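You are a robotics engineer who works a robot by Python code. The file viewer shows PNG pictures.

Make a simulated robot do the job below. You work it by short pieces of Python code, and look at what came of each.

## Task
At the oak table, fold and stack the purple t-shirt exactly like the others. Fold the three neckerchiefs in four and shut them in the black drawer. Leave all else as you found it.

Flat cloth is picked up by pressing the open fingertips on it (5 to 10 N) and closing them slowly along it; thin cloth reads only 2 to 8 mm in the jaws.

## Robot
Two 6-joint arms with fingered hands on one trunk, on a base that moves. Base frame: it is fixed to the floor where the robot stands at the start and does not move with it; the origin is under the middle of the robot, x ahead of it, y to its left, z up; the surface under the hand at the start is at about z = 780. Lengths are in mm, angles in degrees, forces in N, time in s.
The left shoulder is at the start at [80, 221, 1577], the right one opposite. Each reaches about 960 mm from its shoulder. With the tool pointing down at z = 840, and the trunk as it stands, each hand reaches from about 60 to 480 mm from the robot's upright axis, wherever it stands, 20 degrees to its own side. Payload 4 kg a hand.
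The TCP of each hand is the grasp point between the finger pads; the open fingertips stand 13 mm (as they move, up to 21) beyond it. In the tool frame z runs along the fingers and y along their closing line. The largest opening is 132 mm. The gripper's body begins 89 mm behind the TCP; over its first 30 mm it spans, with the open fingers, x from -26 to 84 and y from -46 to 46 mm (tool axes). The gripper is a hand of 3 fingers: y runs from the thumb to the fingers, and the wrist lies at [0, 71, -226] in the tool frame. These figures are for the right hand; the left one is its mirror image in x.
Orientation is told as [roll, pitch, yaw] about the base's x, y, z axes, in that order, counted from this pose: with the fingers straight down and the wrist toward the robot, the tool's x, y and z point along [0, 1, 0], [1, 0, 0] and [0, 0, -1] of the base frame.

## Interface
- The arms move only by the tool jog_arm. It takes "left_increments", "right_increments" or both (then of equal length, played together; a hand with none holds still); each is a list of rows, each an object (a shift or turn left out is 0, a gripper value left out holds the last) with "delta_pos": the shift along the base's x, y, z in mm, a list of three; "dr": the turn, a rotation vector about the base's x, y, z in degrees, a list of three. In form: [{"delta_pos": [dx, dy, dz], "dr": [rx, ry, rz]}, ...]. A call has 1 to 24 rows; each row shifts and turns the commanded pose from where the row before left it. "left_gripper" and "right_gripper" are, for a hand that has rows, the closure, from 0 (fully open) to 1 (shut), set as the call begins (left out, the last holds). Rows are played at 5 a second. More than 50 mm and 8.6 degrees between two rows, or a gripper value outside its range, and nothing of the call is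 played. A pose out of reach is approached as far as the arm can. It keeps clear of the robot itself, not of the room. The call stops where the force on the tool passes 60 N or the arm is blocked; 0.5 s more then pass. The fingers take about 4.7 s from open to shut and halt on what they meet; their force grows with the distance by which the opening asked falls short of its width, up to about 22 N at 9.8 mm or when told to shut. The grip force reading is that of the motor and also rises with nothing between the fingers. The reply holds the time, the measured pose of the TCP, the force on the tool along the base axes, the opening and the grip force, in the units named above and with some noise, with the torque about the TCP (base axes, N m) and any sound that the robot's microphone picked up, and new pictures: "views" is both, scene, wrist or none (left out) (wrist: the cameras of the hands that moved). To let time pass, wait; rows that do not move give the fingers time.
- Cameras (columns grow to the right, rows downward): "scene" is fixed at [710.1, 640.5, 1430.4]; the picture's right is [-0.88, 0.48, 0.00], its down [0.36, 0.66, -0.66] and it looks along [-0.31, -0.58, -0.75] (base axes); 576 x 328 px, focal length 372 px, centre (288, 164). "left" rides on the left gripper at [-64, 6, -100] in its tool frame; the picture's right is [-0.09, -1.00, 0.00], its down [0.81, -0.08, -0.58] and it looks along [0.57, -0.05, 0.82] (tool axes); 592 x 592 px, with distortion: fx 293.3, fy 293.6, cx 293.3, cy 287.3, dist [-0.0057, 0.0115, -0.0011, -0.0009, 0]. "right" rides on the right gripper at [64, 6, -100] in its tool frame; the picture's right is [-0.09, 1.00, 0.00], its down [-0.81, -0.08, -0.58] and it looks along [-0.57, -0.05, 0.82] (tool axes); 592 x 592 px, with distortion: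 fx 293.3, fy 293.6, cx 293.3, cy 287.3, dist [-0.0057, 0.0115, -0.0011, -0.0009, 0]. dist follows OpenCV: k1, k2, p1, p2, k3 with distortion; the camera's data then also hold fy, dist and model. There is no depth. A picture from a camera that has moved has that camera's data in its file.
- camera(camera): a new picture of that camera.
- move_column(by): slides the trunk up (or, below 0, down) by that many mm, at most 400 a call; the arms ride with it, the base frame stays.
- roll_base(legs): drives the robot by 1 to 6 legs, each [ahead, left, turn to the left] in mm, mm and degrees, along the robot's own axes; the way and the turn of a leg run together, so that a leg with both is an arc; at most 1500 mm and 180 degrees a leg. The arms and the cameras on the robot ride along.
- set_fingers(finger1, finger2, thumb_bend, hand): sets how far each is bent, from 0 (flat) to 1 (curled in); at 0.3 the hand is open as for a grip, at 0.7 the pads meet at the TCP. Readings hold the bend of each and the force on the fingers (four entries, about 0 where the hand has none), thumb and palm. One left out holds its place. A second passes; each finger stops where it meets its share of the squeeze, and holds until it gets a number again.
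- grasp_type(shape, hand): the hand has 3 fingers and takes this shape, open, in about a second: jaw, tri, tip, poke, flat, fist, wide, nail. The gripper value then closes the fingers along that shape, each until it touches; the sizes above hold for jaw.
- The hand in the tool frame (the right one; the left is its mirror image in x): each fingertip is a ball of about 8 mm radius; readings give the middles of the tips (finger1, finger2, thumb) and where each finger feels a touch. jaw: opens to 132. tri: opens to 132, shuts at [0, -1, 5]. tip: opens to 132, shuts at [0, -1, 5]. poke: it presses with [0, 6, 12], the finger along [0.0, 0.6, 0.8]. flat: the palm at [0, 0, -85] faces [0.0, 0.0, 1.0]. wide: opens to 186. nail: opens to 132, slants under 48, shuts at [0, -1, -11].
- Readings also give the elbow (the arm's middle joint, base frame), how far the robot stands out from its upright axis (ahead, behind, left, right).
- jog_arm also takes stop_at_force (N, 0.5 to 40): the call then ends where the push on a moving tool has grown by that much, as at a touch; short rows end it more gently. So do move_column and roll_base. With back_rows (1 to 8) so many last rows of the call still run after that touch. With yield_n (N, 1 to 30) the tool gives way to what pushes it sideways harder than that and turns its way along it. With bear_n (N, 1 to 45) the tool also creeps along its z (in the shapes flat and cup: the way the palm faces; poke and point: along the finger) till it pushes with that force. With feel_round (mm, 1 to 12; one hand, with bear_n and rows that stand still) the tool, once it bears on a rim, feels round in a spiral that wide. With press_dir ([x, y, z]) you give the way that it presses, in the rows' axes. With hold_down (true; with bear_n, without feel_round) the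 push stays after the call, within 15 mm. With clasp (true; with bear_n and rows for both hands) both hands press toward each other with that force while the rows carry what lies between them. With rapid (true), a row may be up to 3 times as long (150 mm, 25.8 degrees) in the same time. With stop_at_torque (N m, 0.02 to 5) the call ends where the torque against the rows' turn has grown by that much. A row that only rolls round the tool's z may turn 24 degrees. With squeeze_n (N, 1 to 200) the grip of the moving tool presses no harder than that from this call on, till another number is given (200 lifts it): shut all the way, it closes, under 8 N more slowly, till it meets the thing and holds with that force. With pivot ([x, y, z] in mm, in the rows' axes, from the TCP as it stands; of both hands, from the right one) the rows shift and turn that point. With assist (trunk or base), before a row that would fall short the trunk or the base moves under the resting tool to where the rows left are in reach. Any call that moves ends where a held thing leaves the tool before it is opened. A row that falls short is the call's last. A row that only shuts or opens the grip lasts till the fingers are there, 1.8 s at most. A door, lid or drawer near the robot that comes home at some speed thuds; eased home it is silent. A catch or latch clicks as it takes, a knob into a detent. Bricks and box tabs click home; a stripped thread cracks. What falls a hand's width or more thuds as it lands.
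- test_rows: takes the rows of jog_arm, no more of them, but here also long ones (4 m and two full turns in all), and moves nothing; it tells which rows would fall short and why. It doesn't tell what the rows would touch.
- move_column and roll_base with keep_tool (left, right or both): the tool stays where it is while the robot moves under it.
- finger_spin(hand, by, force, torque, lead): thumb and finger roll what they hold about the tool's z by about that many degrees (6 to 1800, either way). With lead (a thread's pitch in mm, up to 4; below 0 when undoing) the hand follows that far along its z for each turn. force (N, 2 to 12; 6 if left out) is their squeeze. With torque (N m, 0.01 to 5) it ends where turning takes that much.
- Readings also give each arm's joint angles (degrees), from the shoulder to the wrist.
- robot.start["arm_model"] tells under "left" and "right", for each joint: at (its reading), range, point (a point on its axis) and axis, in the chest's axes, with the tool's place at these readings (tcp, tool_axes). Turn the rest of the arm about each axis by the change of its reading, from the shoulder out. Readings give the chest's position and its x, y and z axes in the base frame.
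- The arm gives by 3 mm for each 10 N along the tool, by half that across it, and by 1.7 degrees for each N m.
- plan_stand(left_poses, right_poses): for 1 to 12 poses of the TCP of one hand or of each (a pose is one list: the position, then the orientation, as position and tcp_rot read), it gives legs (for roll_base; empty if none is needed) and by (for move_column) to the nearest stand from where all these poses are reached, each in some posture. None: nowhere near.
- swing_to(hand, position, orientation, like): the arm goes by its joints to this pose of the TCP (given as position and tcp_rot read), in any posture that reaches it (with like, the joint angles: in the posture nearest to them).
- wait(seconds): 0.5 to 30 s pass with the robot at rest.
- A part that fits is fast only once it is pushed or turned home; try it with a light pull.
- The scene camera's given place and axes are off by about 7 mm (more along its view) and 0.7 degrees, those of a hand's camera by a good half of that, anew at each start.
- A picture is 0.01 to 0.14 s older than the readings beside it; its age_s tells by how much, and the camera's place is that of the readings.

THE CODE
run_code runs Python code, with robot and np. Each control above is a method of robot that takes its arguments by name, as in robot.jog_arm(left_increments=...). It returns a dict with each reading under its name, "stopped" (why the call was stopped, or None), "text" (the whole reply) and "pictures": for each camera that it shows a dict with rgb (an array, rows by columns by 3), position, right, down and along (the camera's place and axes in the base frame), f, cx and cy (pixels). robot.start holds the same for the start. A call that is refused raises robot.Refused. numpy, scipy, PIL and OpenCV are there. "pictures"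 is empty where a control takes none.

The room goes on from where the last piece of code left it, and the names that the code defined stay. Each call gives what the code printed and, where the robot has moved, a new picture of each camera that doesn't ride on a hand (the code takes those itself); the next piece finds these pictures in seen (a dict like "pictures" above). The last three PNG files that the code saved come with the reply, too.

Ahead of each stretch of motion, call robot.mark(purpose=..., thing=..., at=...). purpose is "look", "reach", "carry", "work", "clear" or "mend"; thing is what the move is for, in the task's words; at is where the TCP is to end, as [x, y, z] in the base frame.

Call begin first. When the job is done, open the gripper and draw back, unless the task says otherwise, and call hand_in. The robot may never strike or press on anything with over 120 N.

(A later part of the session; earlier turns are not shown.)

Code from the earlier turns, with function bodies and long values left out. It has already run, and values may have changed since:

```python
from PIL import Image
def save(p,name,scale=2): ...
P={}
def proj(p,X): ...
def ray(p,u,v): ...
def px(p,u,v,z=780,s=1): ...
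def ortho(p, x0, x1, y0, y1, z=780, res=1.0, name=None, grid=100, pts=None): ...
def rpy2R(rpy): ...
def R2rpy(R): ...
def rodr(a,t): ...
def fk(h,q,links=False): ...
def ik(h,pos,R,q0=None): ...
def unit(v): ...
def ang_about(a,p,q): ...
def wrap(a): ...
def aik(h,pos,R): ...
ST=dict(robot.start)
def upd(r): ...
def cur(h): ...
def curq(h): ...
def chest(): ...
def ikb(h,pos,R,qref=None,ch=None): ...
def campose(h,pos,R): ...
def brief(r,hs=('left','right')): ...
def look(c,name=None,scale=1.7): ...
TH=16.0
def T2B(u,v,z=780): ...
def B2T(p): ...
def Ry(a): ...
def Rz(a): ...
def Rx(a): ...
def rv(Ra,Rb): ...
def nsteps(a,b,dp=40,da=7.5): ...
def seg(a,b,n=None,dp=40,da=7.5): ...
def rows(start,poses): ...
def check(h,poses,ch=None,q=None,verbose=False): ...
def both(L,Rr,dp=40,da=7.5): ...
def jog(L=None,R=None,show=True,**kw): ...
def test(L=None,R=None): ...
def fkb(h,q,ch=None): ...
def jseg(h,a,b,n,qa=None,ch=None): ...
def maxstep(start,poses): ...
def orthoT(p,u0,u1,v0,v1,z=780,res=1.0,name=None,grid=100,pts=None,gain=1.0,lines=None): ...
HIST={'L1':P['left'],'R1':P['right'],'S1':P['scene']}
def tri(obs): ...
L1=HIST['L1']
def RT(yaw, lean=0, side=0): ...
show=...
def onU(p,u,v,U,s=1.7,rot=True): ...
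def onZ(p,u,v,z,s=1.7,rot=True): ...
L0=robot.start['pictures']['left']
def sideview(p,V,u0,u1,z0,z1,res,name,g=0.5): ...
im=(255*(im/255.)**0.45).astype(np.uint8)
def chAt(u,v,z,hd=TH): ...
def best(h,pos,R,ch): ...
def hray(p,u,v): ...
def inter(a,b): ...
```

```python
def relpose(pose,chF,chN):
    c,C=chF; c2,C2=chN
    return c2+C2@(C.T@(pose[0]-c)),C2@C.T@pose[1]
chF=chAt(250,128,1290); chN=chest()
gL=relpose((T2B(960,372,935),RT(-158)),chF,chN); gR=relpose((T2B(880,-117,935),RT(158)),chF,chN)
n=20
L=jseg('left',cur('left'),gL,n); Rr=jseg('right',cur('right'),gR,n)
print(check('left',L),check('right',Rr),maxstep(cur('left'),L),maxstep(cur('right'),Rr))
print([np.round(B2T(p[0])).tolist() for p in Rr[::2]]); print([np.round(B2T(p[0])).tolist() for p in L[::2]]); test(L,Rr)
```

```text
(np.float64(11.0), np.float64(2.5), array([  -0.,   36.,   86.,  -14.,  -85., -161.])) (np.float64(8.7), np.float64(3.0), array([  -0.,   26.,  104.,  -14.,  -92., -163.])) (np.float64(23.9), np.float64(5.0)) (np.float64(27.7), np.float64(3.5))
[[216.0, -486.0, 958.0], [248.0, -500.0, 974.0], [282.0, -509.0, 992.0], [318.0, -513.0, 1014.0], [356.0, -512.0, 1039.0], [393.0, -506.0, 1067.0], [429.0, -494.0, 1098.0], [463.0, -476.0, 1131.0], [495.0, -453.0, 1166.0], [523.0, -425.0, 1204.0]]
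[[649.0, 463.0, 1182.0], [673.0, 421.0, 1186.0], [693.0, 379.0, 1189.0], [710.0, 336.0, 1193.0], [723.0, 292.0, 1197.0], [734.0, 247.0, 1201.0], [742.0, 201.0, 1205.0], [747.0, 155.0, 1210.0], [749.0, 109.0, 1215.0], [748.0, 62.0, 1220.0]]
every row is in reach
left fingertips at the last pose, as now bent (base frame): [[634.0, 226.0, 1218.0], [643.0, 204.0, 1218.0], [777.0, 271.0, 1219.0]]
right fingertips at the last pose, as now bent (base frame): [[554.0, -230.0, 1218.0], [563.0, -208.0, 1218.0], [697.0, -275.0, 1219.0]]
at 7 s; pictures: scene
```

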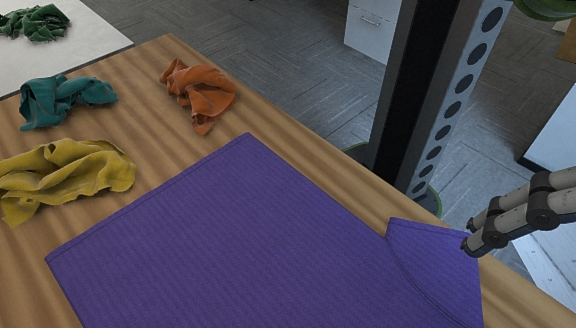

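```python
def mark(purpose,thing,at): robot.mark(purpose=purpose,thing=thing,at=[float(round(x)) for x in at])
mark('reach','far sleeve and hem corner of the purple t-shirt',T2B(1025,372,795))
L=jseg('left',cur('left'),gL,15); Rr=jseg('right',cur('right'),gR,15)
r=jog(L,Rr,left_gripper=0.72,right_gripper=0.72)
print(np.round(gL[0]),np.round(gR[0])); print(r['text'])
if not r['stopped']:
    r=upd(robot.move_column(by=-285)); brief(r)
```

```text
t=11.1 stopped=None base=[-1.5, -1.5, 0.2] chest_z=1577.4
 left: p=[707.6, 242.8, 1223.4] rot=[-0.1, 0.1, -157.7] F=[0.4, 0.1, 0.4] w=36.4 gf=0.1 q=[-0.5, 35.8, 0.0, 87.4, -14.5, -85.4, -161.0]
 right: p=[628.3, -247.2, 1222.1] rot=[0.3, 0.0, 158.0] F=[-0.1, -0.6, -1.7] w=36.0 gf=0.0 q=[-0.1, 25.3, 0.0, 105.5, -14.2, -92.8, -163.6]
[ 707.  243. 1223.] [ 627. -246. 1223.]
time: 11.1
left_position: [707.6, 242.8, 1223.4]
left_tcp_rot: [-0.1, 0.1, -157.7]
left_ft_force: [0.4, 0.1, 0.4]
left_wrist_torque: [-0.01, 0.08, 0.0]
left_gripper_width: 36.4
left_gripper_force: 0.1
left_shape: jaw
left_bend: [0.59, 0.59, 0.59]
left_finger forces: [0.0, 0.0, 0.1, 0.0, 0.0, 0.0]
left_fingertips: [[-11.4, 26.1, 4.7], [11.4, 25.9, 4.9], [-0.7, -26.9, 3.8]]
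left_joint angles: [-0.5, 35.8, 0.0, 87.4, -14.5, -85.4, -161.0]
left_elbow: [330.0, 219.0, 1296.0]
right_position: [628.3, -247.2, 1222.1]
right_tcp_rot: [0.3, 0.0, 158.0]
right_ft_force: [-0.1, -0.6, -1.7]
right_wrist_torque: [0.07, -0.06, 0.03]
right_gripper_width: 36.0
right_gripper_force: 0.0
right_shape: jaw
right_bend: [0.59, 0.59, 0.59]
right_finger forces: [0.0, 0.0, 0.0, 0.0, 0.1, 0.1]
right_fingertips: [[12.1, 26.1, 4.5], [-11.2, 25.4, 5.0], [0.0, -27.3, 4.5]]
right_joint angles: [-0.1, 25.3, 0.0, 105.5, -14.2, -92.8, -163.6]
right_elbow: [275.0, -220.0, 1255.0]
left joints allow a turn about the tool's z of: [10.0, -70.0]
right joints allow a turn about the tool's z of: [60.0, -10.0]
trunk travel left (down, up): [-830.0, 10.0]
robot x, y, heading: [-1.5, -1.5, 0.2]
stands out: [780.0, 290.0, 330.0, 330.0]
chest position: [5.3, -0.1, 1577.4]
chest axes: [[1.0, 0.0, -0.0034], [0.0, 1.0, 0.0], [0.0034, 0.0, 1.0]]
t=15.3 stopped=None base=[-1.5, -1.5, 0.2] chest_z=1292.9
 left: p=[707.4, 243.1, 938.6] rot=[-0.1, 0.1, -157.7] F=[-0.3, -0.1, 0.5] w=36.4 gf=0.1 q=[-0.5, 35.9, 0.0, 87.1, -14.5, -85.2, -161.0]
 right: p=[627.5, -247.6, 937.7] rot=[0.3, 0.0, 158.0] F=[0.3, 0.4, -0.1] w=36.0 gf=0.2 q=[-0.1, 25.4, 0.0, 105.5, -14.2, -92.7, -163.6]
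at 15 s; pictures: scene
```

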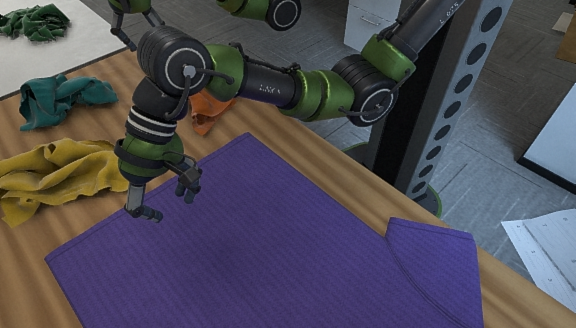

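```python
def leg_to(u,v,hd=TH):
    x,y,h0=ST['robot x, y, heading']; D=T2B(u,v,0)-np.array([x,y,0]); th=hd-h0
    a=Rz(-h0-th/2)@D/np.sinc(th/360)
    return [float(round(a[0],1)),float(round(a[1],1)),float(round(th,1))]
def baseT():
    x,y,h=ST['robot x, y, heading']; return np.round(B2T(np.array([x,y,0]))[:2]),h
def curT(h): return np.round(B2T(cur(h)[0]),1)
lg=leg_to(250,128); print(lg)
r=upd(robot.roll_base(legs=[lg])); brief(r); print(baseT(),curT('left'),curT('right'))
show(look('left'),'left.png',rot=False); show(look('right'),'right.png',rot=False)
```

```text
[232.5, 162.9, 15.8]
t=18.0 stopped=None base=[211.2, 189.9, 16.1] chest_z=1292.9
 left: p=[818.9, 621.7, 938.6] rot=[-0.1, 0.1, -141.5] F=[0.6, 0.3, -0.2] w=36.4 gf=0.0 q=[-0.5, 35.9, 0.0, 87.2, -14.5, -85.2, -161.0]
 right: p=[878.8, 128.6, 937.7] rot=[0.3, 0.1, 174.2] F=[0.5, 0.0, -0.5] w=36.0 gf=0.0 q=[-0.2, 25.3, 0.0, 105.5, -14.3, -92.7, -163.6]
(array([255., 124.]), 16.1) [958.5 371.9 938.6] [ 880.2 -118.6  937.7]
at 18 s; pictures: scene, left.png, right.png
```

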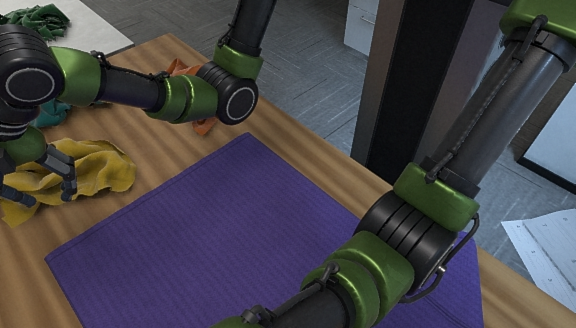

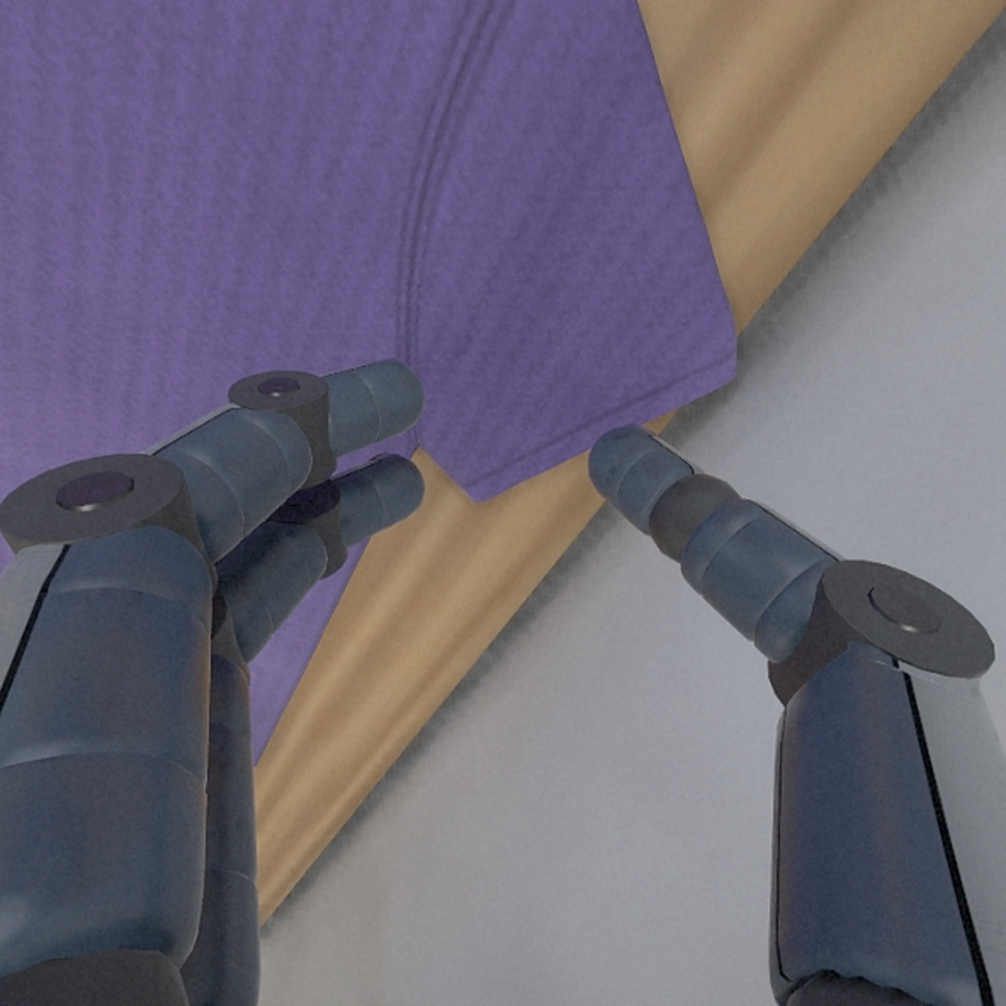

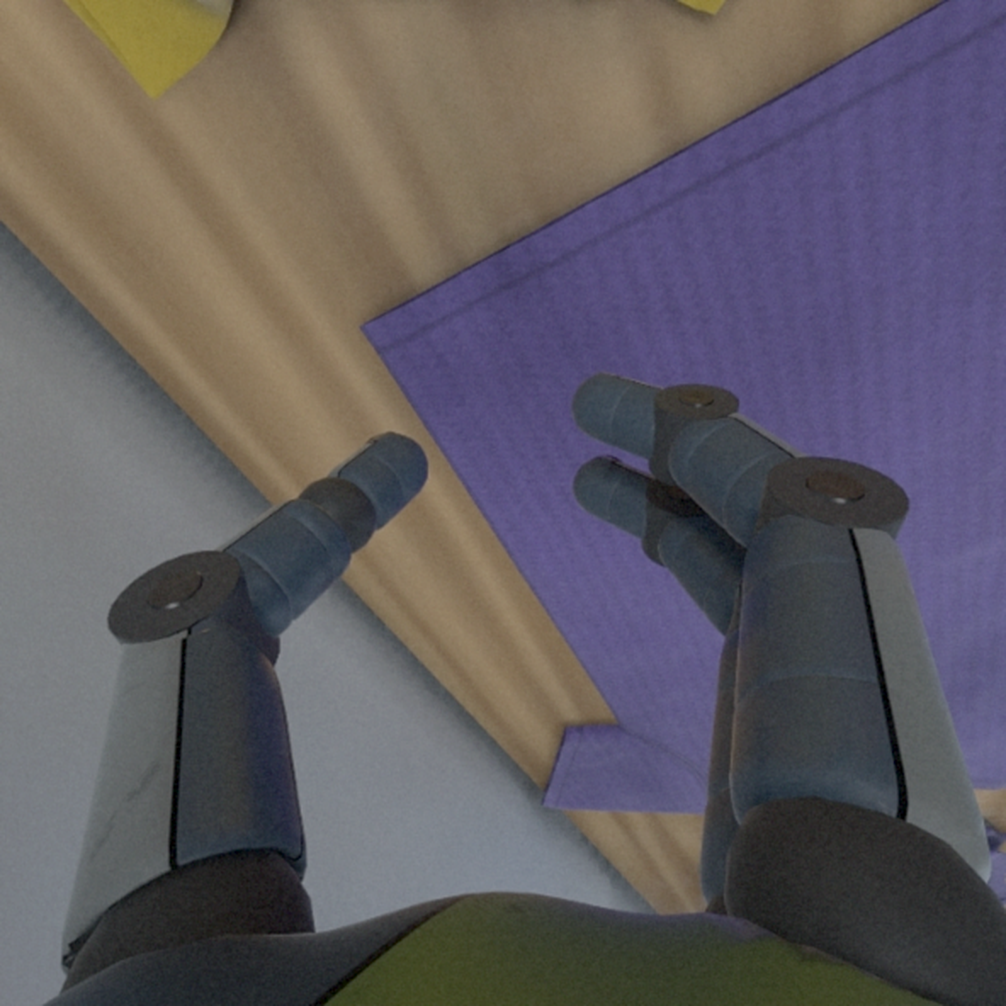

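```python
HIST['L2']=P['left'];HIST['R3']=P['right']
def toolpt(h,p,u,v,x,s=1.7):
    T,R=cur(h); o=R.T@(p['position']-T); d=R.T@ray(p,(u+.5)/s-.5,(v+.5)/s-.5); return np.round(o+d*(x-o[0])/d[0],1)
p=P['left']
print('thumb knuckle',toolpt('left',p,905,610,-10),toolpt('left',p,993,655,-10),'finger knuckle',toolpt('left',p,93,492,-22),toolpt('left',p,0,520,-22))
def tipsB(h): T,R=cur(h); return np.array([T+R@np.array(t) for t in ST[h+'_fingertips']])
for h in ('left','right'): print(h,np.round((proj(P[h],tipsB(h))+.5)*1.7))
def pT(p,u,v,z=783,s=1.7): return np.round(B2T(px(p,u,v,z,s)),1)
print('L cuff low',pT(p,481,502),'armpit',pT(p,420,446),'tip',pT(p,737,378),pT(p,735,330),'table edge',pT(p,1003,0,780),pT(p,262,925,780))
q=P['right']; print('R corner',pT(q,362,327),'armpit',pT(q,617,724),'cuff',pT(q,567,727),'tip',pT(q,542,805),'edge',pT(q,0,220,780),pT(q,650,910,780),'hem',pT(q,940,0))
print('tri cuff',B2T(tri([(p,481,502,1.7),(q,567,727,1.7),(L1,264,406,1.7)])[0]),'tri armpit',B2T(tri([(p,420,446,1.7),(q,617,724,1.7),(L1,281,381,1.7)])[0]),'tip',B2T(tri([(p,737,378,1.7),(q,542,805,1.7)])[0]))
orthoT(p,880,1120,200,560,z=783,res=0.4,name='a.png',gain=1.5,grid=20)
```

```text
thumb knuckle [-10.  -62.2 -46.8] [-10.  -69.8 -54.5] finger knuckle [-22.   55.2 -46.9] [-22.   61.3 -53.4]
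left [[393. 409.]
 [397. 490.]
 [611. 468.]]
right [[609. 408.]
 [603. 490.]
 [391. 470.]]
L cuff low [1006.5  256.2  783. ] armpit [956.3 276.1 783. ] tip [1092.1  395.3  783. ] [1072.8  414.4  783. ] table edge [1075.6  549.9  780. ] [1075.4 -666.7  780. ]
R corner [ 948.4 -138.8  783. ] armpit [955.5 268.8 783. ] cuff [998.8 252.3 783. ] tip [1085.2  387.4  783. ] edge [1067.1 -251.3  780. ] [1084.   786.7  780. ] hem [ 689.7 -138.   783. ]
tri cuff [1002.76587739  255.08665633  781.18806827] tri armpit [956.4506368  273.68369882 779.70147566] tip [1090.68977553  395.39598523  780.6380723 ]
at 18 s; pictures: a.png
```

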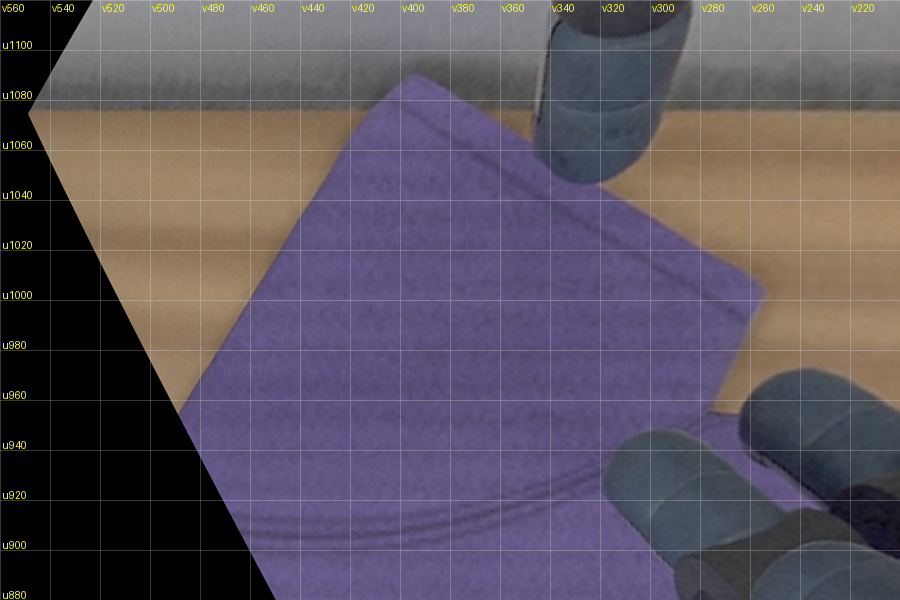

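```python
def via(h,pts,dp=35,da=7.5,ns=None):
    a=cur(h); out=[]
    for i,b in enumerate(pts):
        b=(np.array(b[0],float),b[1]); out+=seg(a,b,None if ns is None else ns[i],dp,da); a=b
    return out
def still(h,n): return [cur(h)]*n
L=via('left',[(T2B(1008,383,840),RT(-158)),(T2B(1014,385,803),RT(-158))],ns=[3,3])
Rr=via('right',[(T2B(915,-113,840),RT(158)),(T2B(919,-112,803),RT(158))],ns=[3,3])
r=jog(L,Rr); print(curT('left'),curT('right'))
r=jog(still('left',6),still('right',6),bear_n=7); print(curT('left'),curT('right')); print(r['text'])
show(look('left'),'left.png',rot=False); show(look('right'),'right.png',rot=False)
```

```text
t=20.5 stopped=None base=[211.1, 189.8, 16.1] chest_z=1292.9
 left: p=[868.2, 650.2, 802.4] rot=[-0.1, 0.0, -142.0] F=[0.1, 0.1, -0.1] w=36.4 gf=0.0 q=[0.9, 39.8, 0.0, 56.7, -15.6, -59.2, -155.5]
 right: p=[914.9, 146.0, 803.9] rot=[0.0, -0.1, 174.2] F=[-0.2, -0.3, -0.3] w=36.0 gf=0.1 q=[-0.7, 22.9, 0.0, 85.1, -15.2, -70.8, -157.1]
[1013.8  385.7  802.4] [ 919.7 -111.8  803.9]
t=22.2 stopped=None base=[211.1, 189.8, 16.1] chest_z=1293.0
 left: p=[868.7, 649.7, 795.1] rot=[0.0, 0.1, -142.0] F=[-0.1, 0.2, 7.9] w=37.1 gf=0.2 q=[0.8, 40.3, 0.0, 54.4, -15.9, -57.5, -154.9]
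 right: p=[915.0, 146.2, 795.8] rot=[-0.1, -0.2, 174.3] F=[-0.9, -0.3, 7.9] w=37.1 gf=0.0 q=[-0.7, 23.0, 0.0, 83.4, -15.2, -69.4, -156.7]
[1014.1  385.1  795.1] [ 919.9 -111.7  795.8]
time: 22.2
left_position: [868.7, 649.7, 795.1]
left_tcp_rot: [0.0, 0.1, -142.0]
left_ft_force: [-0.1, 0.2, 7.9]
left_mean force: [0.29, 0.12, 3.72]
left_wrist_torque: [-0.14, 0.09, -0.01]
left_gripper_width: 37.1
left_gripper_force: 0.2
left_shape: jaw
left_bend: [0.59, 0.59, 0.59]
left_finger forces: [0.0, 0.0, 0.0, 0.0, 0.0, 0.0]
left_fingertips: [[-11.4, 26.1, 4.7], [11.4, 25.9, 4.9], [-0.3, -27.7, 4.3]]
left_joint angles: [0.8, 40.3, 0.0, 54.4, -15.9, -57.5, -154.9]
left_elbow: [482.0, 505.0, 1032.0]
right_position: [915.0, 146.2, 795.8]
right_tcp_rot: [-0.1, -0.2, 174.3]
right_ft_force: [-0.9, -0.3, 7.9]
right_mean force: [-0.47, -0.27, 4.25]
right_wrist_torque: [0.02, 0.16, 0.03]
right_gripper_width: 37.1
right_gripper_force: 0.0
right_shape: jaw
right_bend: [0.59, 0.59, 0.59]
right_finger forces: [0.0, 0.0, 0.0, 0.0, 0.0, 0.1]
right_fingertips: [[12.1, 26.1, 4.5], [-11.2, 25.4, 5.0], [0.0, -27.3, 4.5]]
right_joint angles: [-0.7, 23.0, 0.0, 83.4, -15.2, -69.4, -156.7]
right_elbow: [520.0, 54.0, 963.0]
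left joints allow a turn about the tool's z of: [10.0, -50.0]
right joints allow a turn about the tool's z of: [100.0, -10.0]
trunk travel left (down, up): [-546.0, 294.0]
robot x, y, heading: [211.1, 189.8, 16.1]
stands out: [830.0, 290.0, 340.0, 320.0]
chest position: [209.5, 191.7, 1293.0]
chest axes: [[0.9603, 0.2789, -0.0015], [-0.2789, 0.9603, 0.0], [0.0015, 0.0004, 1.0]]
at 22 s; pictures: scene, left.png, right.png
```

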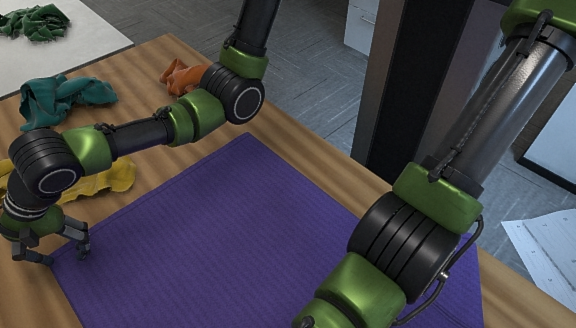

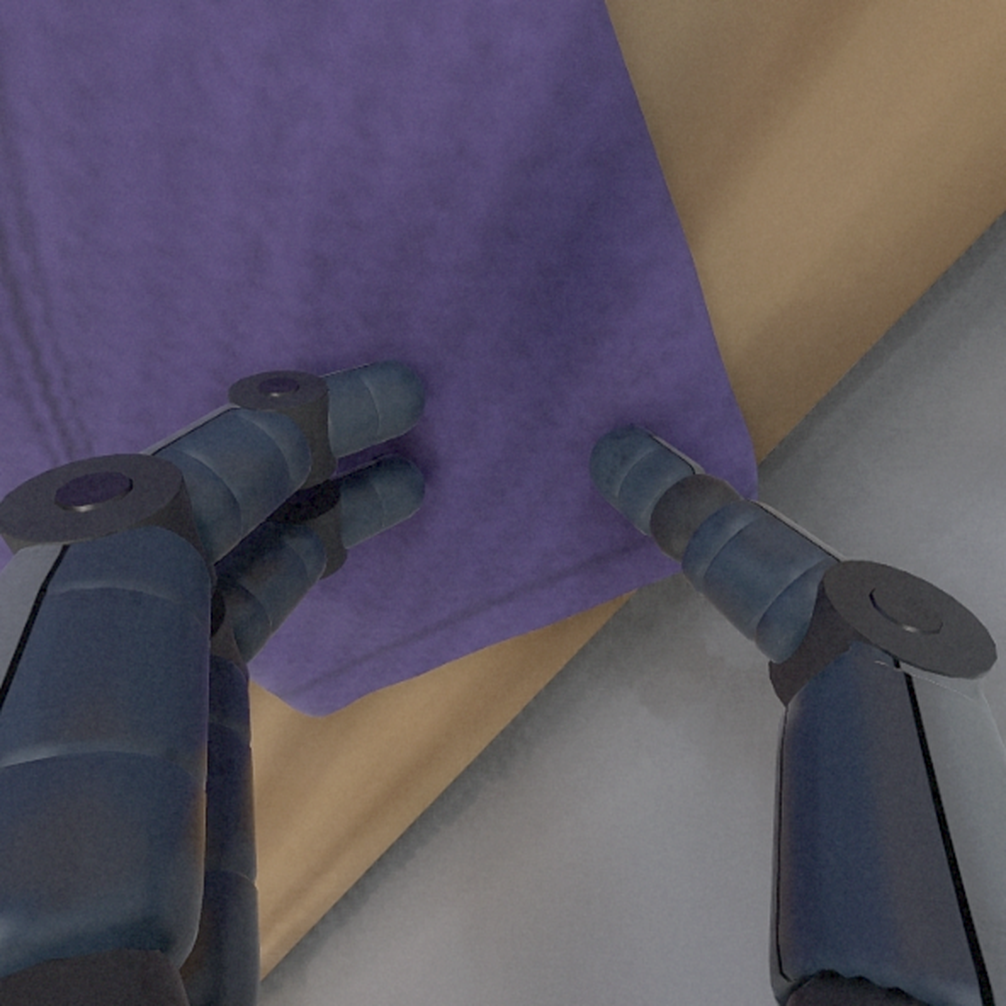

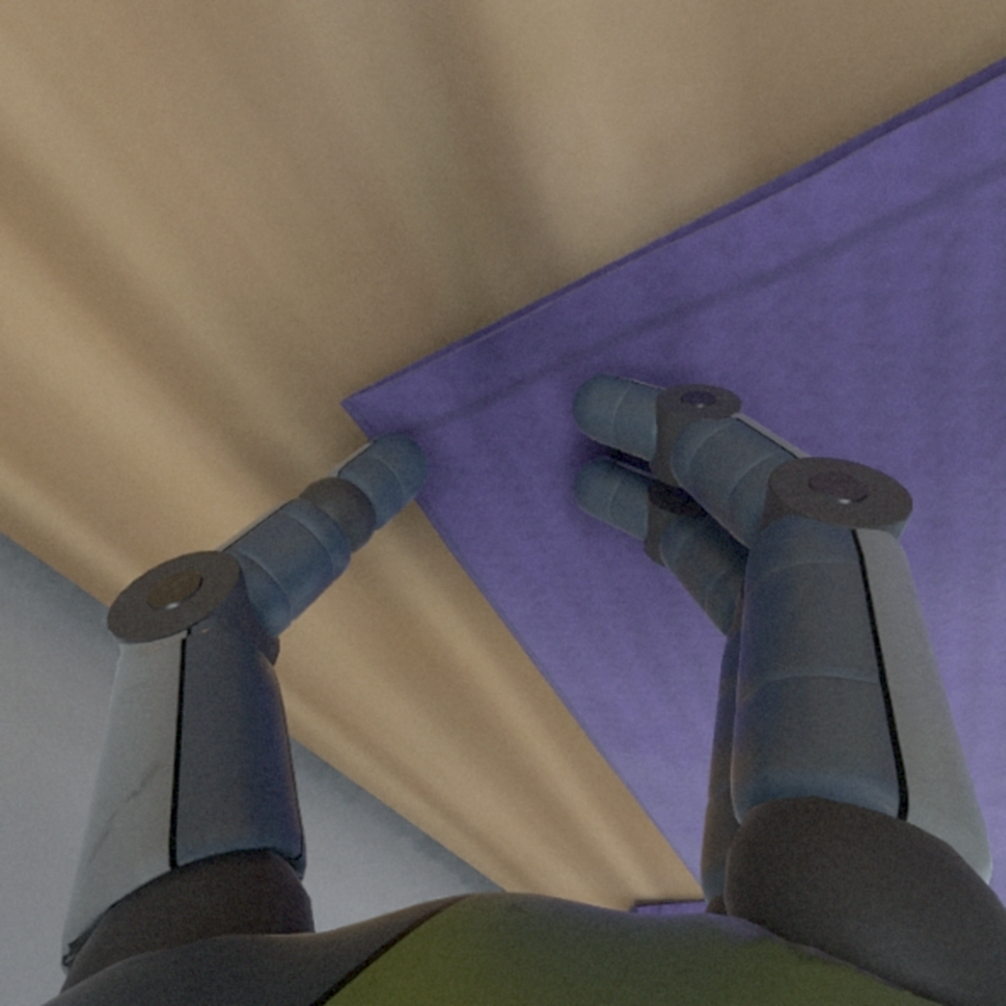

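```python
def closepath(h,shift,n=6,hold=3):
    T,R=cur(h); d=R[:,1].copy(); d[2]=0; d=unit(d)*shift
    return [(T+d*i/n,R) for i in range(1,n+1)]+[(T+d,R)]*hold
r=jog(closepath('left',14),closepath('right',14),bear_n=7,left_gripper=1,right_gripper=1); print(curT('left'),curT('right')); print(r['text'])
show(look('left'),'left.png',rot=False); show(look('right'),'right.png',rot=False)
```

```text
t=24.7 stopped=None base=[211.1, 189.8, 16.1] chest_z=1293.0
 left: p=[857.4, 641.2, 796.0] rot=[0.0, 0.2, -142.0] F=[-0.9, -0.2, 8.4] w=0.0 gf=22.1 q=[0.3, 37.5, 0.0, 59.4, -15.9, -59.7, -155.1]
 right: p=[901.1, 147.7, 796.4] rot=[-0.2, 0.1, 174.2] F=[-1.4, 0.8, 7.8] w=0.0 gf=19.3 q=[-1.3, 20.9, 0.0, 86.5, -15.5, -70.3, -156.3]
[1000.9  380.   796. ] [ 906.9 -106.4  796.4]
time: 24.7
left_position: [857.4, 641.2, 796.0]
left_tcp_rot: [0.0, 0.2, -142.0]
left_ft_force: [-0.9, -0.2, 8.4]
left_mean force: [-0.51, -0.46, 8.34]
left_wrist_torque: [-0.1, 0.07, -0.01]
left_gripper_width: 0.0
left_gripper_force: 22.1
left_shape: jaw
left_bend: [0.7, 0.7, 0.7]
left_finger forces: [0.0, 0.0, 0.0, 0.1, 0.0, 0.1]
left_fingertips: [[-12.7, 7.3, 6.1], [12.1, 6.4, 5.8], [-0.3, -6.0, 5.8]]
left_joint angles: [0.3, 37.5, 0.0, 59.4, -15.9, -59.7, -155.1]
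left_elbow: [470.0, 499.0, 1019.0]
right_position: [901.1, 147.7, 796.4]
right_tcp_rot: [-0.2, 0.1, 174.2]
right_ft_force: [-1.4, 0.8, 7.8]
right_mean force: [-0.9, 0.32, 8.14]
right_wrist_torque: [0.03, 0.04, 0.04]
right_gripper_width: 0.0
right_gripper_force: 19.3
right_shape: jaw
right_bend: [0.69, 0.7, 0.7]
right_finger forces: [0.1, 0.1, 0.0, 0.0, 0.0, 0.0]
right_fingertips: [[12.6, 10.3, 5.1], [-12.2, 8.3, 5.9], [0.0, -6.1, 5.0]]
right_joint angles: [-1.3, 20.9, 0.0, 86.5, -15.5, -70.3, -156.3]
right_elbow: [508.0, 52.0, 956.0]
left joints allow a turn about the tool's z of: [10.0, -60.0]
right joints allow a turn about the tool's z of: [90.0, -10.0]
trunk travel left (down, up): [-546.0, 294.0]
robot x, y, heading: [211.1, 189.8, 16.1]
stands out: [800.0, 290.0, 340.0, 320.0]
chest position: [208.5, 191.5, 1293.0]
chest axes: [[0.9603, 0.2789, -0.0008], [-0.2789, 0.9603, -0.0001], [0.0007, 0.0003, 1.0]]
at 25 s; pictures: scene, left.png, right.png
```

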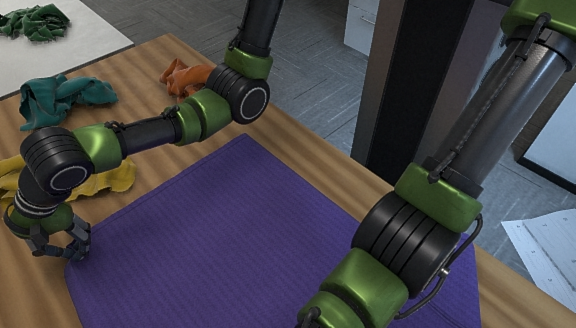

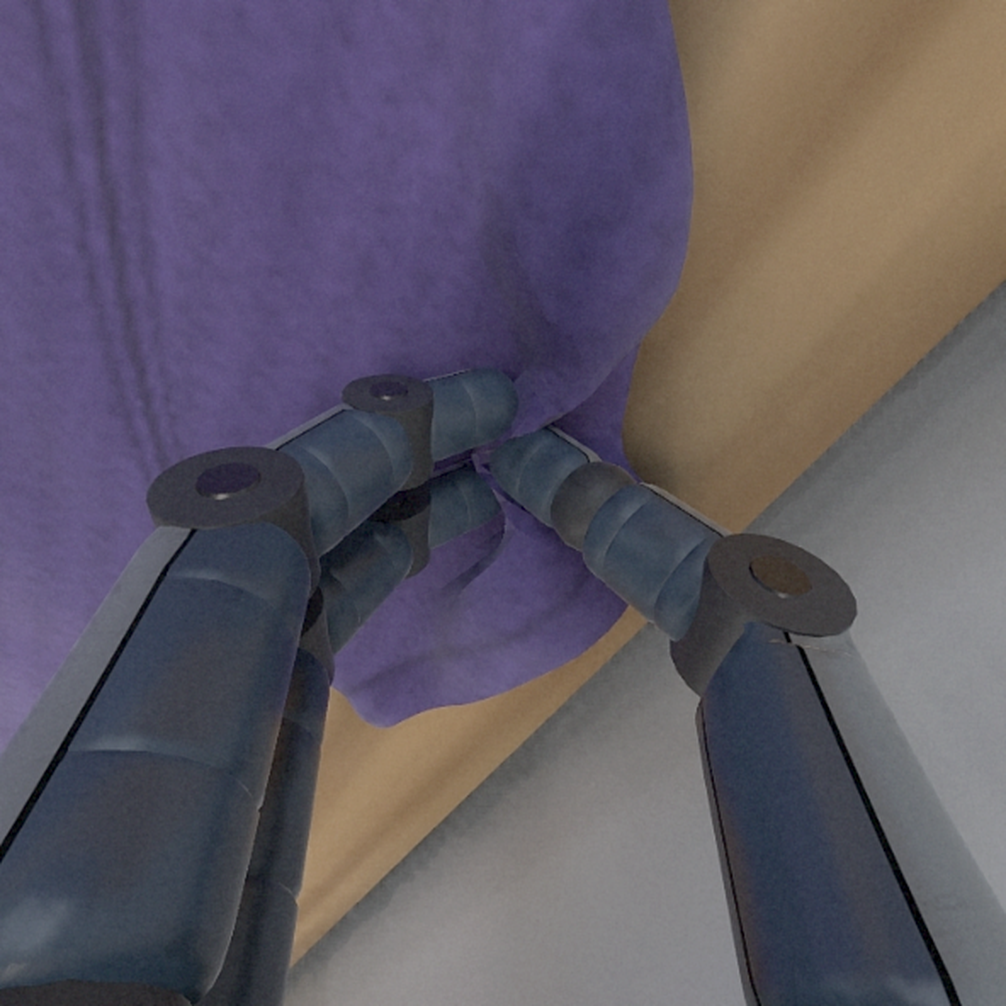

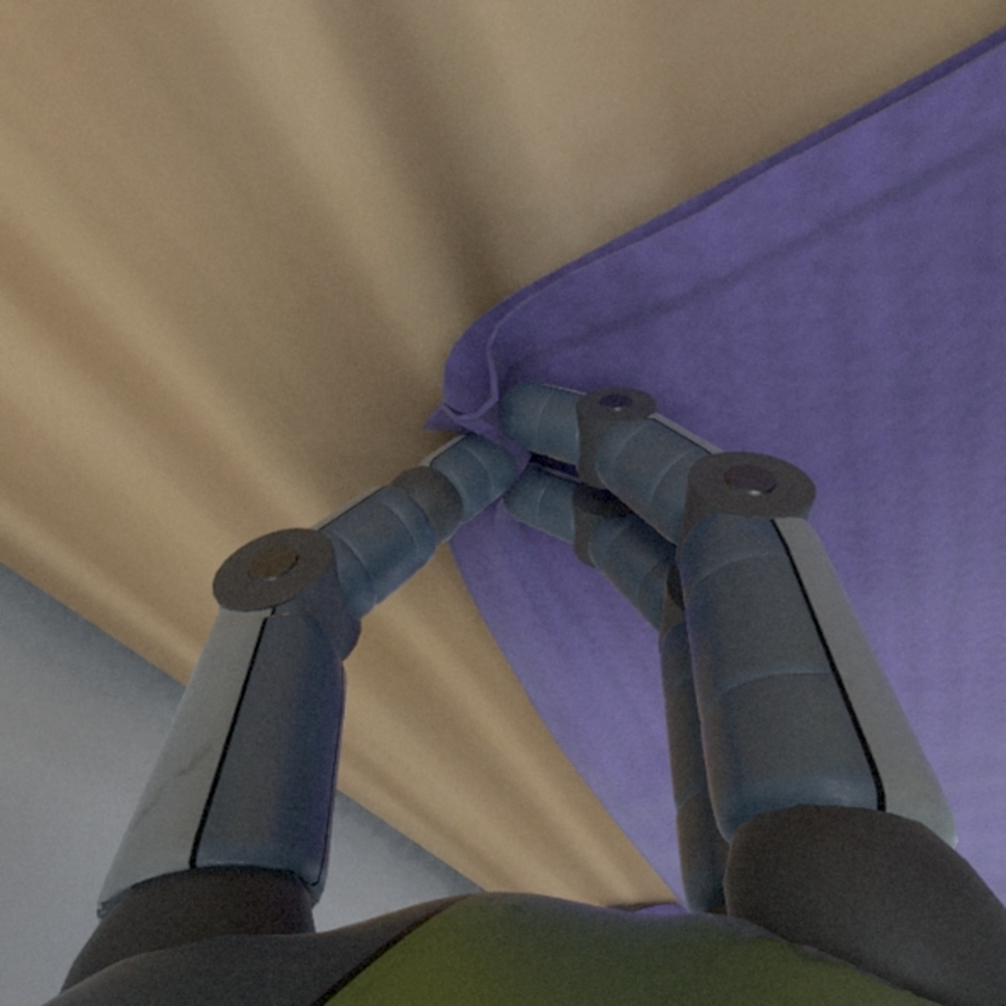

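```python
def arc(a,b,H,yaw0,yaw1,lean0,lean1,n,side0=0,side1=0):
    a=np.array(a,float);b=np.array(b,float); out=[]
    for i in range(1,n+1):
        t=i/n; s=(1-np.cos(np.pi*t))/2; s=0.7*s+0.3*t
        p=a+(b-a)*s; p[2]+=H*np.sin(np.pi*t)
        out.append((T2B(*p),RT(yaw0+(yaw1-yaw0)*t,lean0+(lean1-lean0)*t,side0+(side1-side0)*t)))
    return out
FL=arc(curT('left'),(690,382,806),110,-158,-172,0,25,18)
FR=arc(curT('right'),(783,-109,804),45,158,170,0,25,18)
print(check('left',FL),check('right',FR),maxstep(cur('left'),FL)); test(FL,FR)
mark('work','purple t-shirt: fold far side in',FL[-1][0])
r=jog(FL[:9],FR[:9]); print(curT('left'),curT('right'))
show(look('left'),'left.png',rot=False); show(look('right'),'right.png',rot=False)
```

```text
(np.float64(-6.6), np.float64(7.2), array([   7.,  -27.,  130.,    2.,  -38., -179.])) (np.float64(6.3), np.float64(3.6), array([   1.,  -13.,  119.,   -9.,  -42., -166.])) (np.float64(24.2), np.float64(1.6))
left hand would fall short: row 16, 18 (row 16: joint 6 at its end (1 is at the shoulder); short by 11.0 mm and 1.0 degrees; the last pose is in reach with the trunk moved by 150.0 mm; with assist the robot looks for a place from which the rows are in reach)
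left fingertips at the last pose, as now bent (base frame): [[551.0, 567.0, 793.0], [560.0, 544.0, 794.0], [564.0, 560.0, 800.0]]
right fingertips at the last pose, as now bent (base frame): [[778.0, 99.0, 790.0], [777.0, 123.0, 792.0], [788.0, 112.0, 797.0]]
t=28.1 stopped=None base=[211.1, 189.8, 16.1] chest_z=1292.9
 left: p=[707.9, 599.8, 906.4] rot=[3.4, 11.7, -148.8] F=[-0.4, -0.2, -0.5] w=0.0 gf=22.0 q=[2.2, 10.6, 0.0, 117.8, -7.7, -77.0, -168.1]
 right: p=[841.5, 129.3, 839.9] rot=[-3.5, 11.8, 179.6] F=[-1.2, -0.2, -1.1] w=0.0 gf=22.1 q=[-0.7, 5.5, 0.0, 111.9, -11.9, -66.6, -162.2]
[845.8 381.4 906.4] [ 844.5 -107.7  839.9]
at 28 s; pictures: scene, left.png, right.png
```

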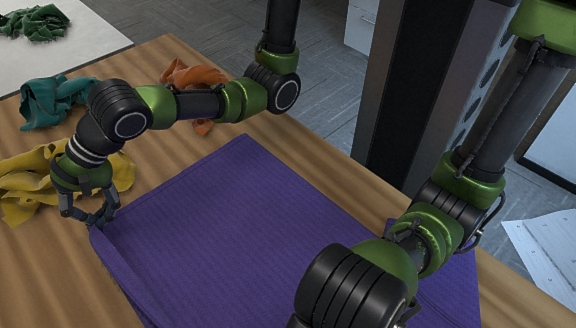

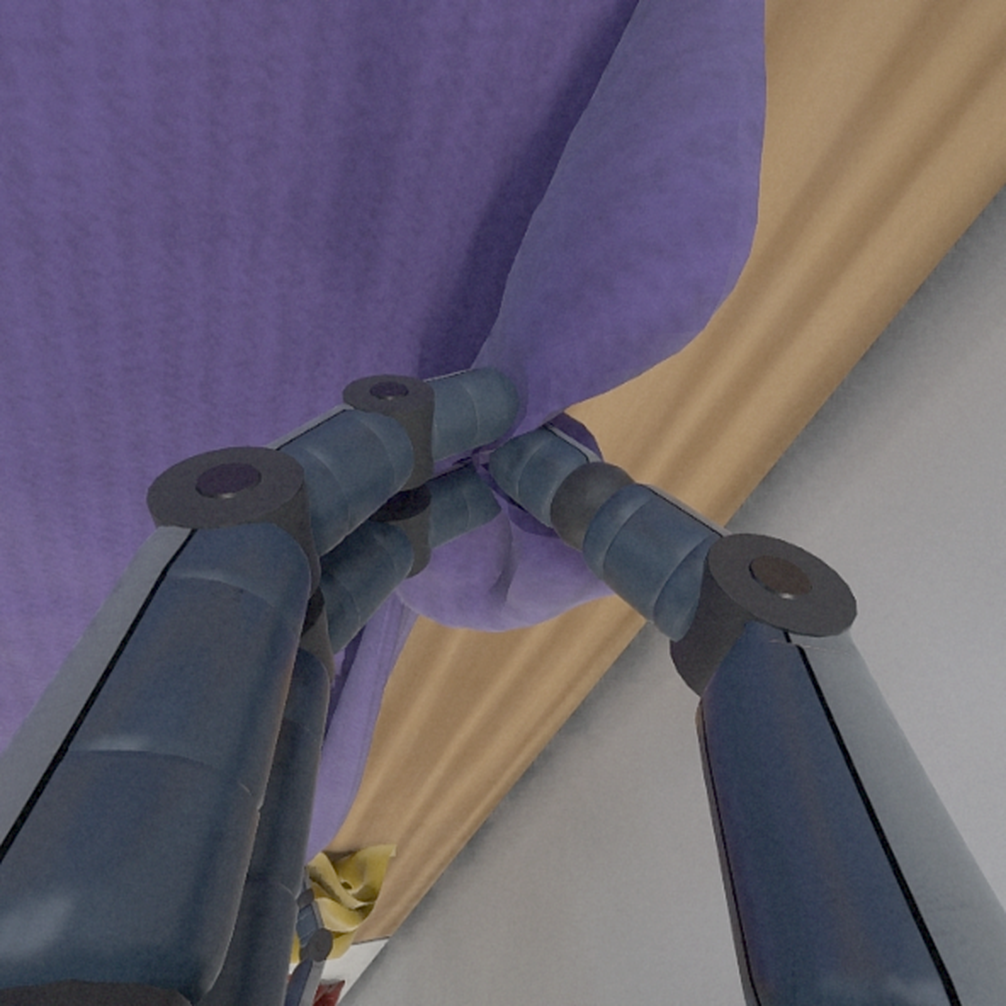

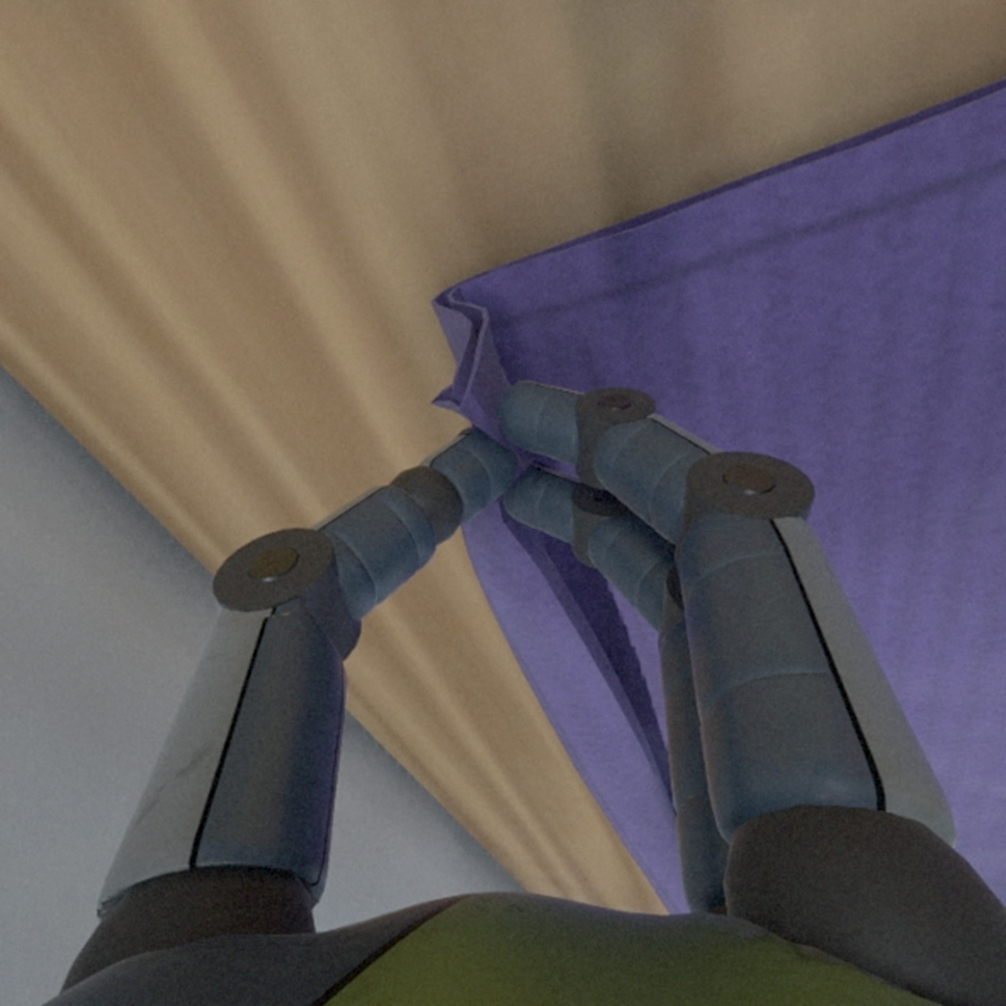

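```python
FL2=[(p,RT(-164,12.5+ (i+1)*17.5/9)) for i,(p,R) in enumerate(FL[9:])]
FR2=[(p,RT(164+(i+1)*0.5,12.5+ (i+1)*17.5/9)) for i,(p,R) in enumerate(FR[9:])]
print(check('left',FL2),check('right',FR2))
r=jog(FL2,FR2); print(curT('left'),curT('right'))
def views(u0,u1,v0,v1,res,z=785,cams=('scene','left','right'),grid=50,gain=1.4):
    for c in cams: orthoT(look(c),u0,u1,v0,v1,z=z,res=res,name='o_'+c+'.png',gain=gain,grid=grid)
views(400,1000,-250,650,0.9)
```

```text
(np.float64(5.1), np.float64(7.3), array([   5.,  -30.,  129.,  -11.,  -31., -160.])) (np.float64(9.5), np.float64(4.5), array([   0.,  -15.,  119.,  -13.,  -35., -160.]))
t=31.2 stopped=None base=[211.1, 189.8, 16.1] chest_z=1292.9
 left: p=[558.1, 557.2, 805.7] rot=[9.0, 28.8, -145.8] F=[-0.8, -0.4, -0.3] w=0.0 gf=22.2 q=[4.3, -30.4, 0.0, 129.5, -12.0, -30.4, -159.0]
 right: p=[782.3, 110.8, 804.1] rot=[-6.4, 29.4, -177.6] F=[-3.2, 0.7, -0.4] w=0.0 gf=21.5 q=[0.0, -15.7, 0.0, 119.3, -14.1, -34.9, -159.4]
[690.1 381.8 805.7] [ 782.5 -109.1  804.1]
at 31 s; pictures: scene, o_scene.png, o_left.png, o_right.png
```

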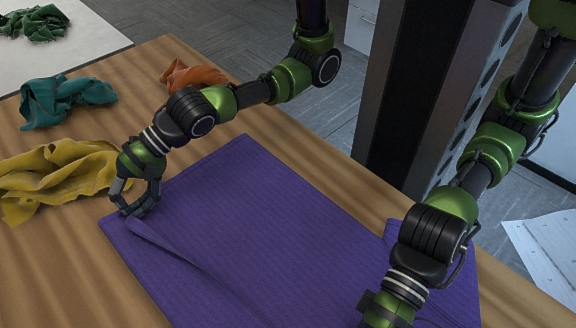

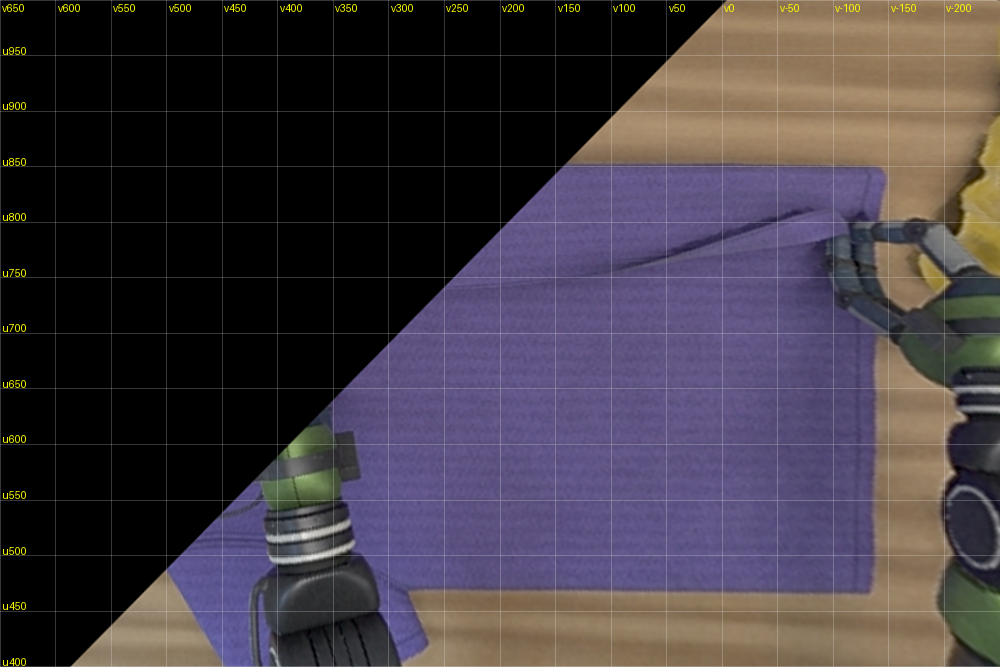

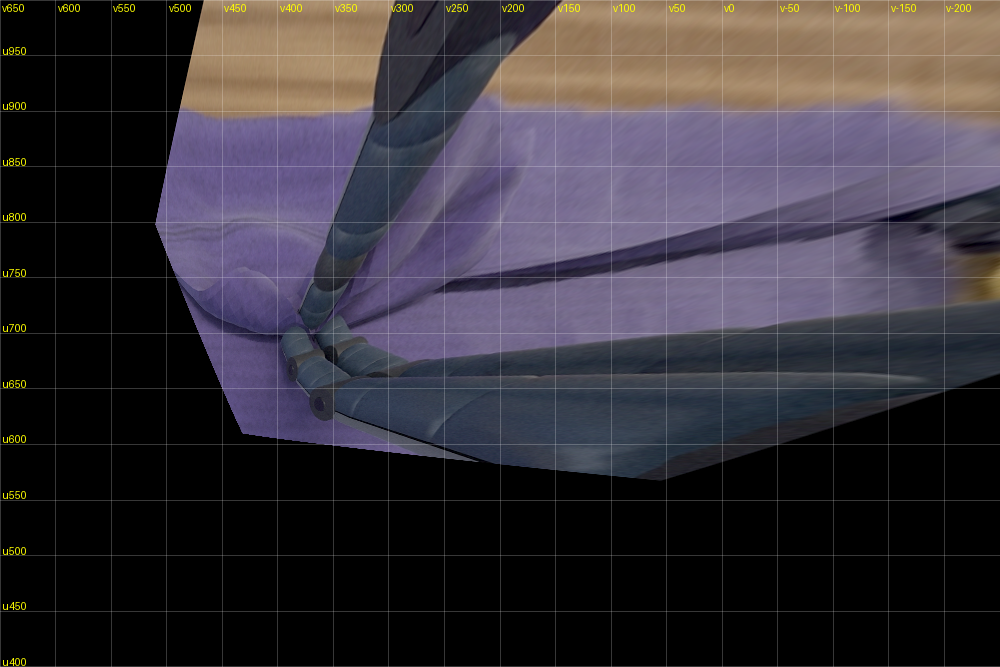

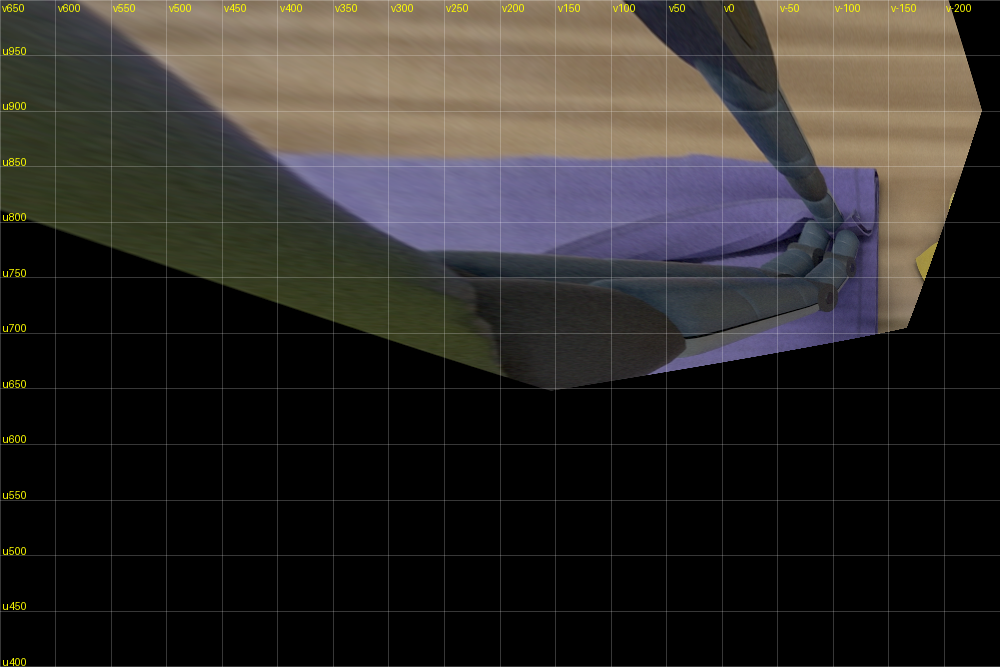

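```python
mark('clear','purple t-shirt',T2B(640,382,930))
def offs(h,d,yaw,lean,side=0): return (T2B(*(curT(h)+np.array(d))),RT(yaw,lean,side))
L=via('left',[offs('left',(-4,0,5),-164,30),offs('left',(-30,0,14),-164,30),offs('left',(-50,0,130),-160,10)],ns=[4,3,5])
Rr=via('right',[offs('right',(-4,0,5),168,30),offs('right',(-30,0,14),166,30),offs('right',(-70,0,130),160,10)],ns=[4,3,5])
print(check('left',L),check('right',Rr))
r=jog(L,Rr,left_gripper=0.72,right_gripper=0.72); print(curT('left'),curT('right'))
views(400,1000,-250,650,0.9)
```

```text
(np.float64(-4.1), np.float64(12.1), array([   3.,  -14.,  151.,  -10.,  -89., -166.])) (np.float64(6.6), np.float64(10.7), array([  -2.,   -3.,  140.,  -14.,  -90., -163.]))
t=34.0 stopped=None base=[211.1, 189.8, 16.1] chest_z=1292.9
 left: p=[519.3, 546.0, 888.3] rot=[5.7, 17.3, -144.3] F=[-0.4, -0.3, -0.7] w=37.8 gf=0.3 q=[2.8, -25.9, 0.0, 146.7, -10.8, -64.2, -162.5]
 right: p=[722.7, 93.6, 910.6] rot=[-4.6, 13.6, 176.8] F=[-2.0, 0.5, -1.6] w=37.1 gf=0.1 q=[-1.4, -8.3, 0.0, 139.4, -13.4, -78.8, -161.9]
[649.7 381.7 888.3] [ 720.5 -109.2  910.6]
at 34 s; pictures: scene, o_scene.png, o_left.png, o_right.png
```

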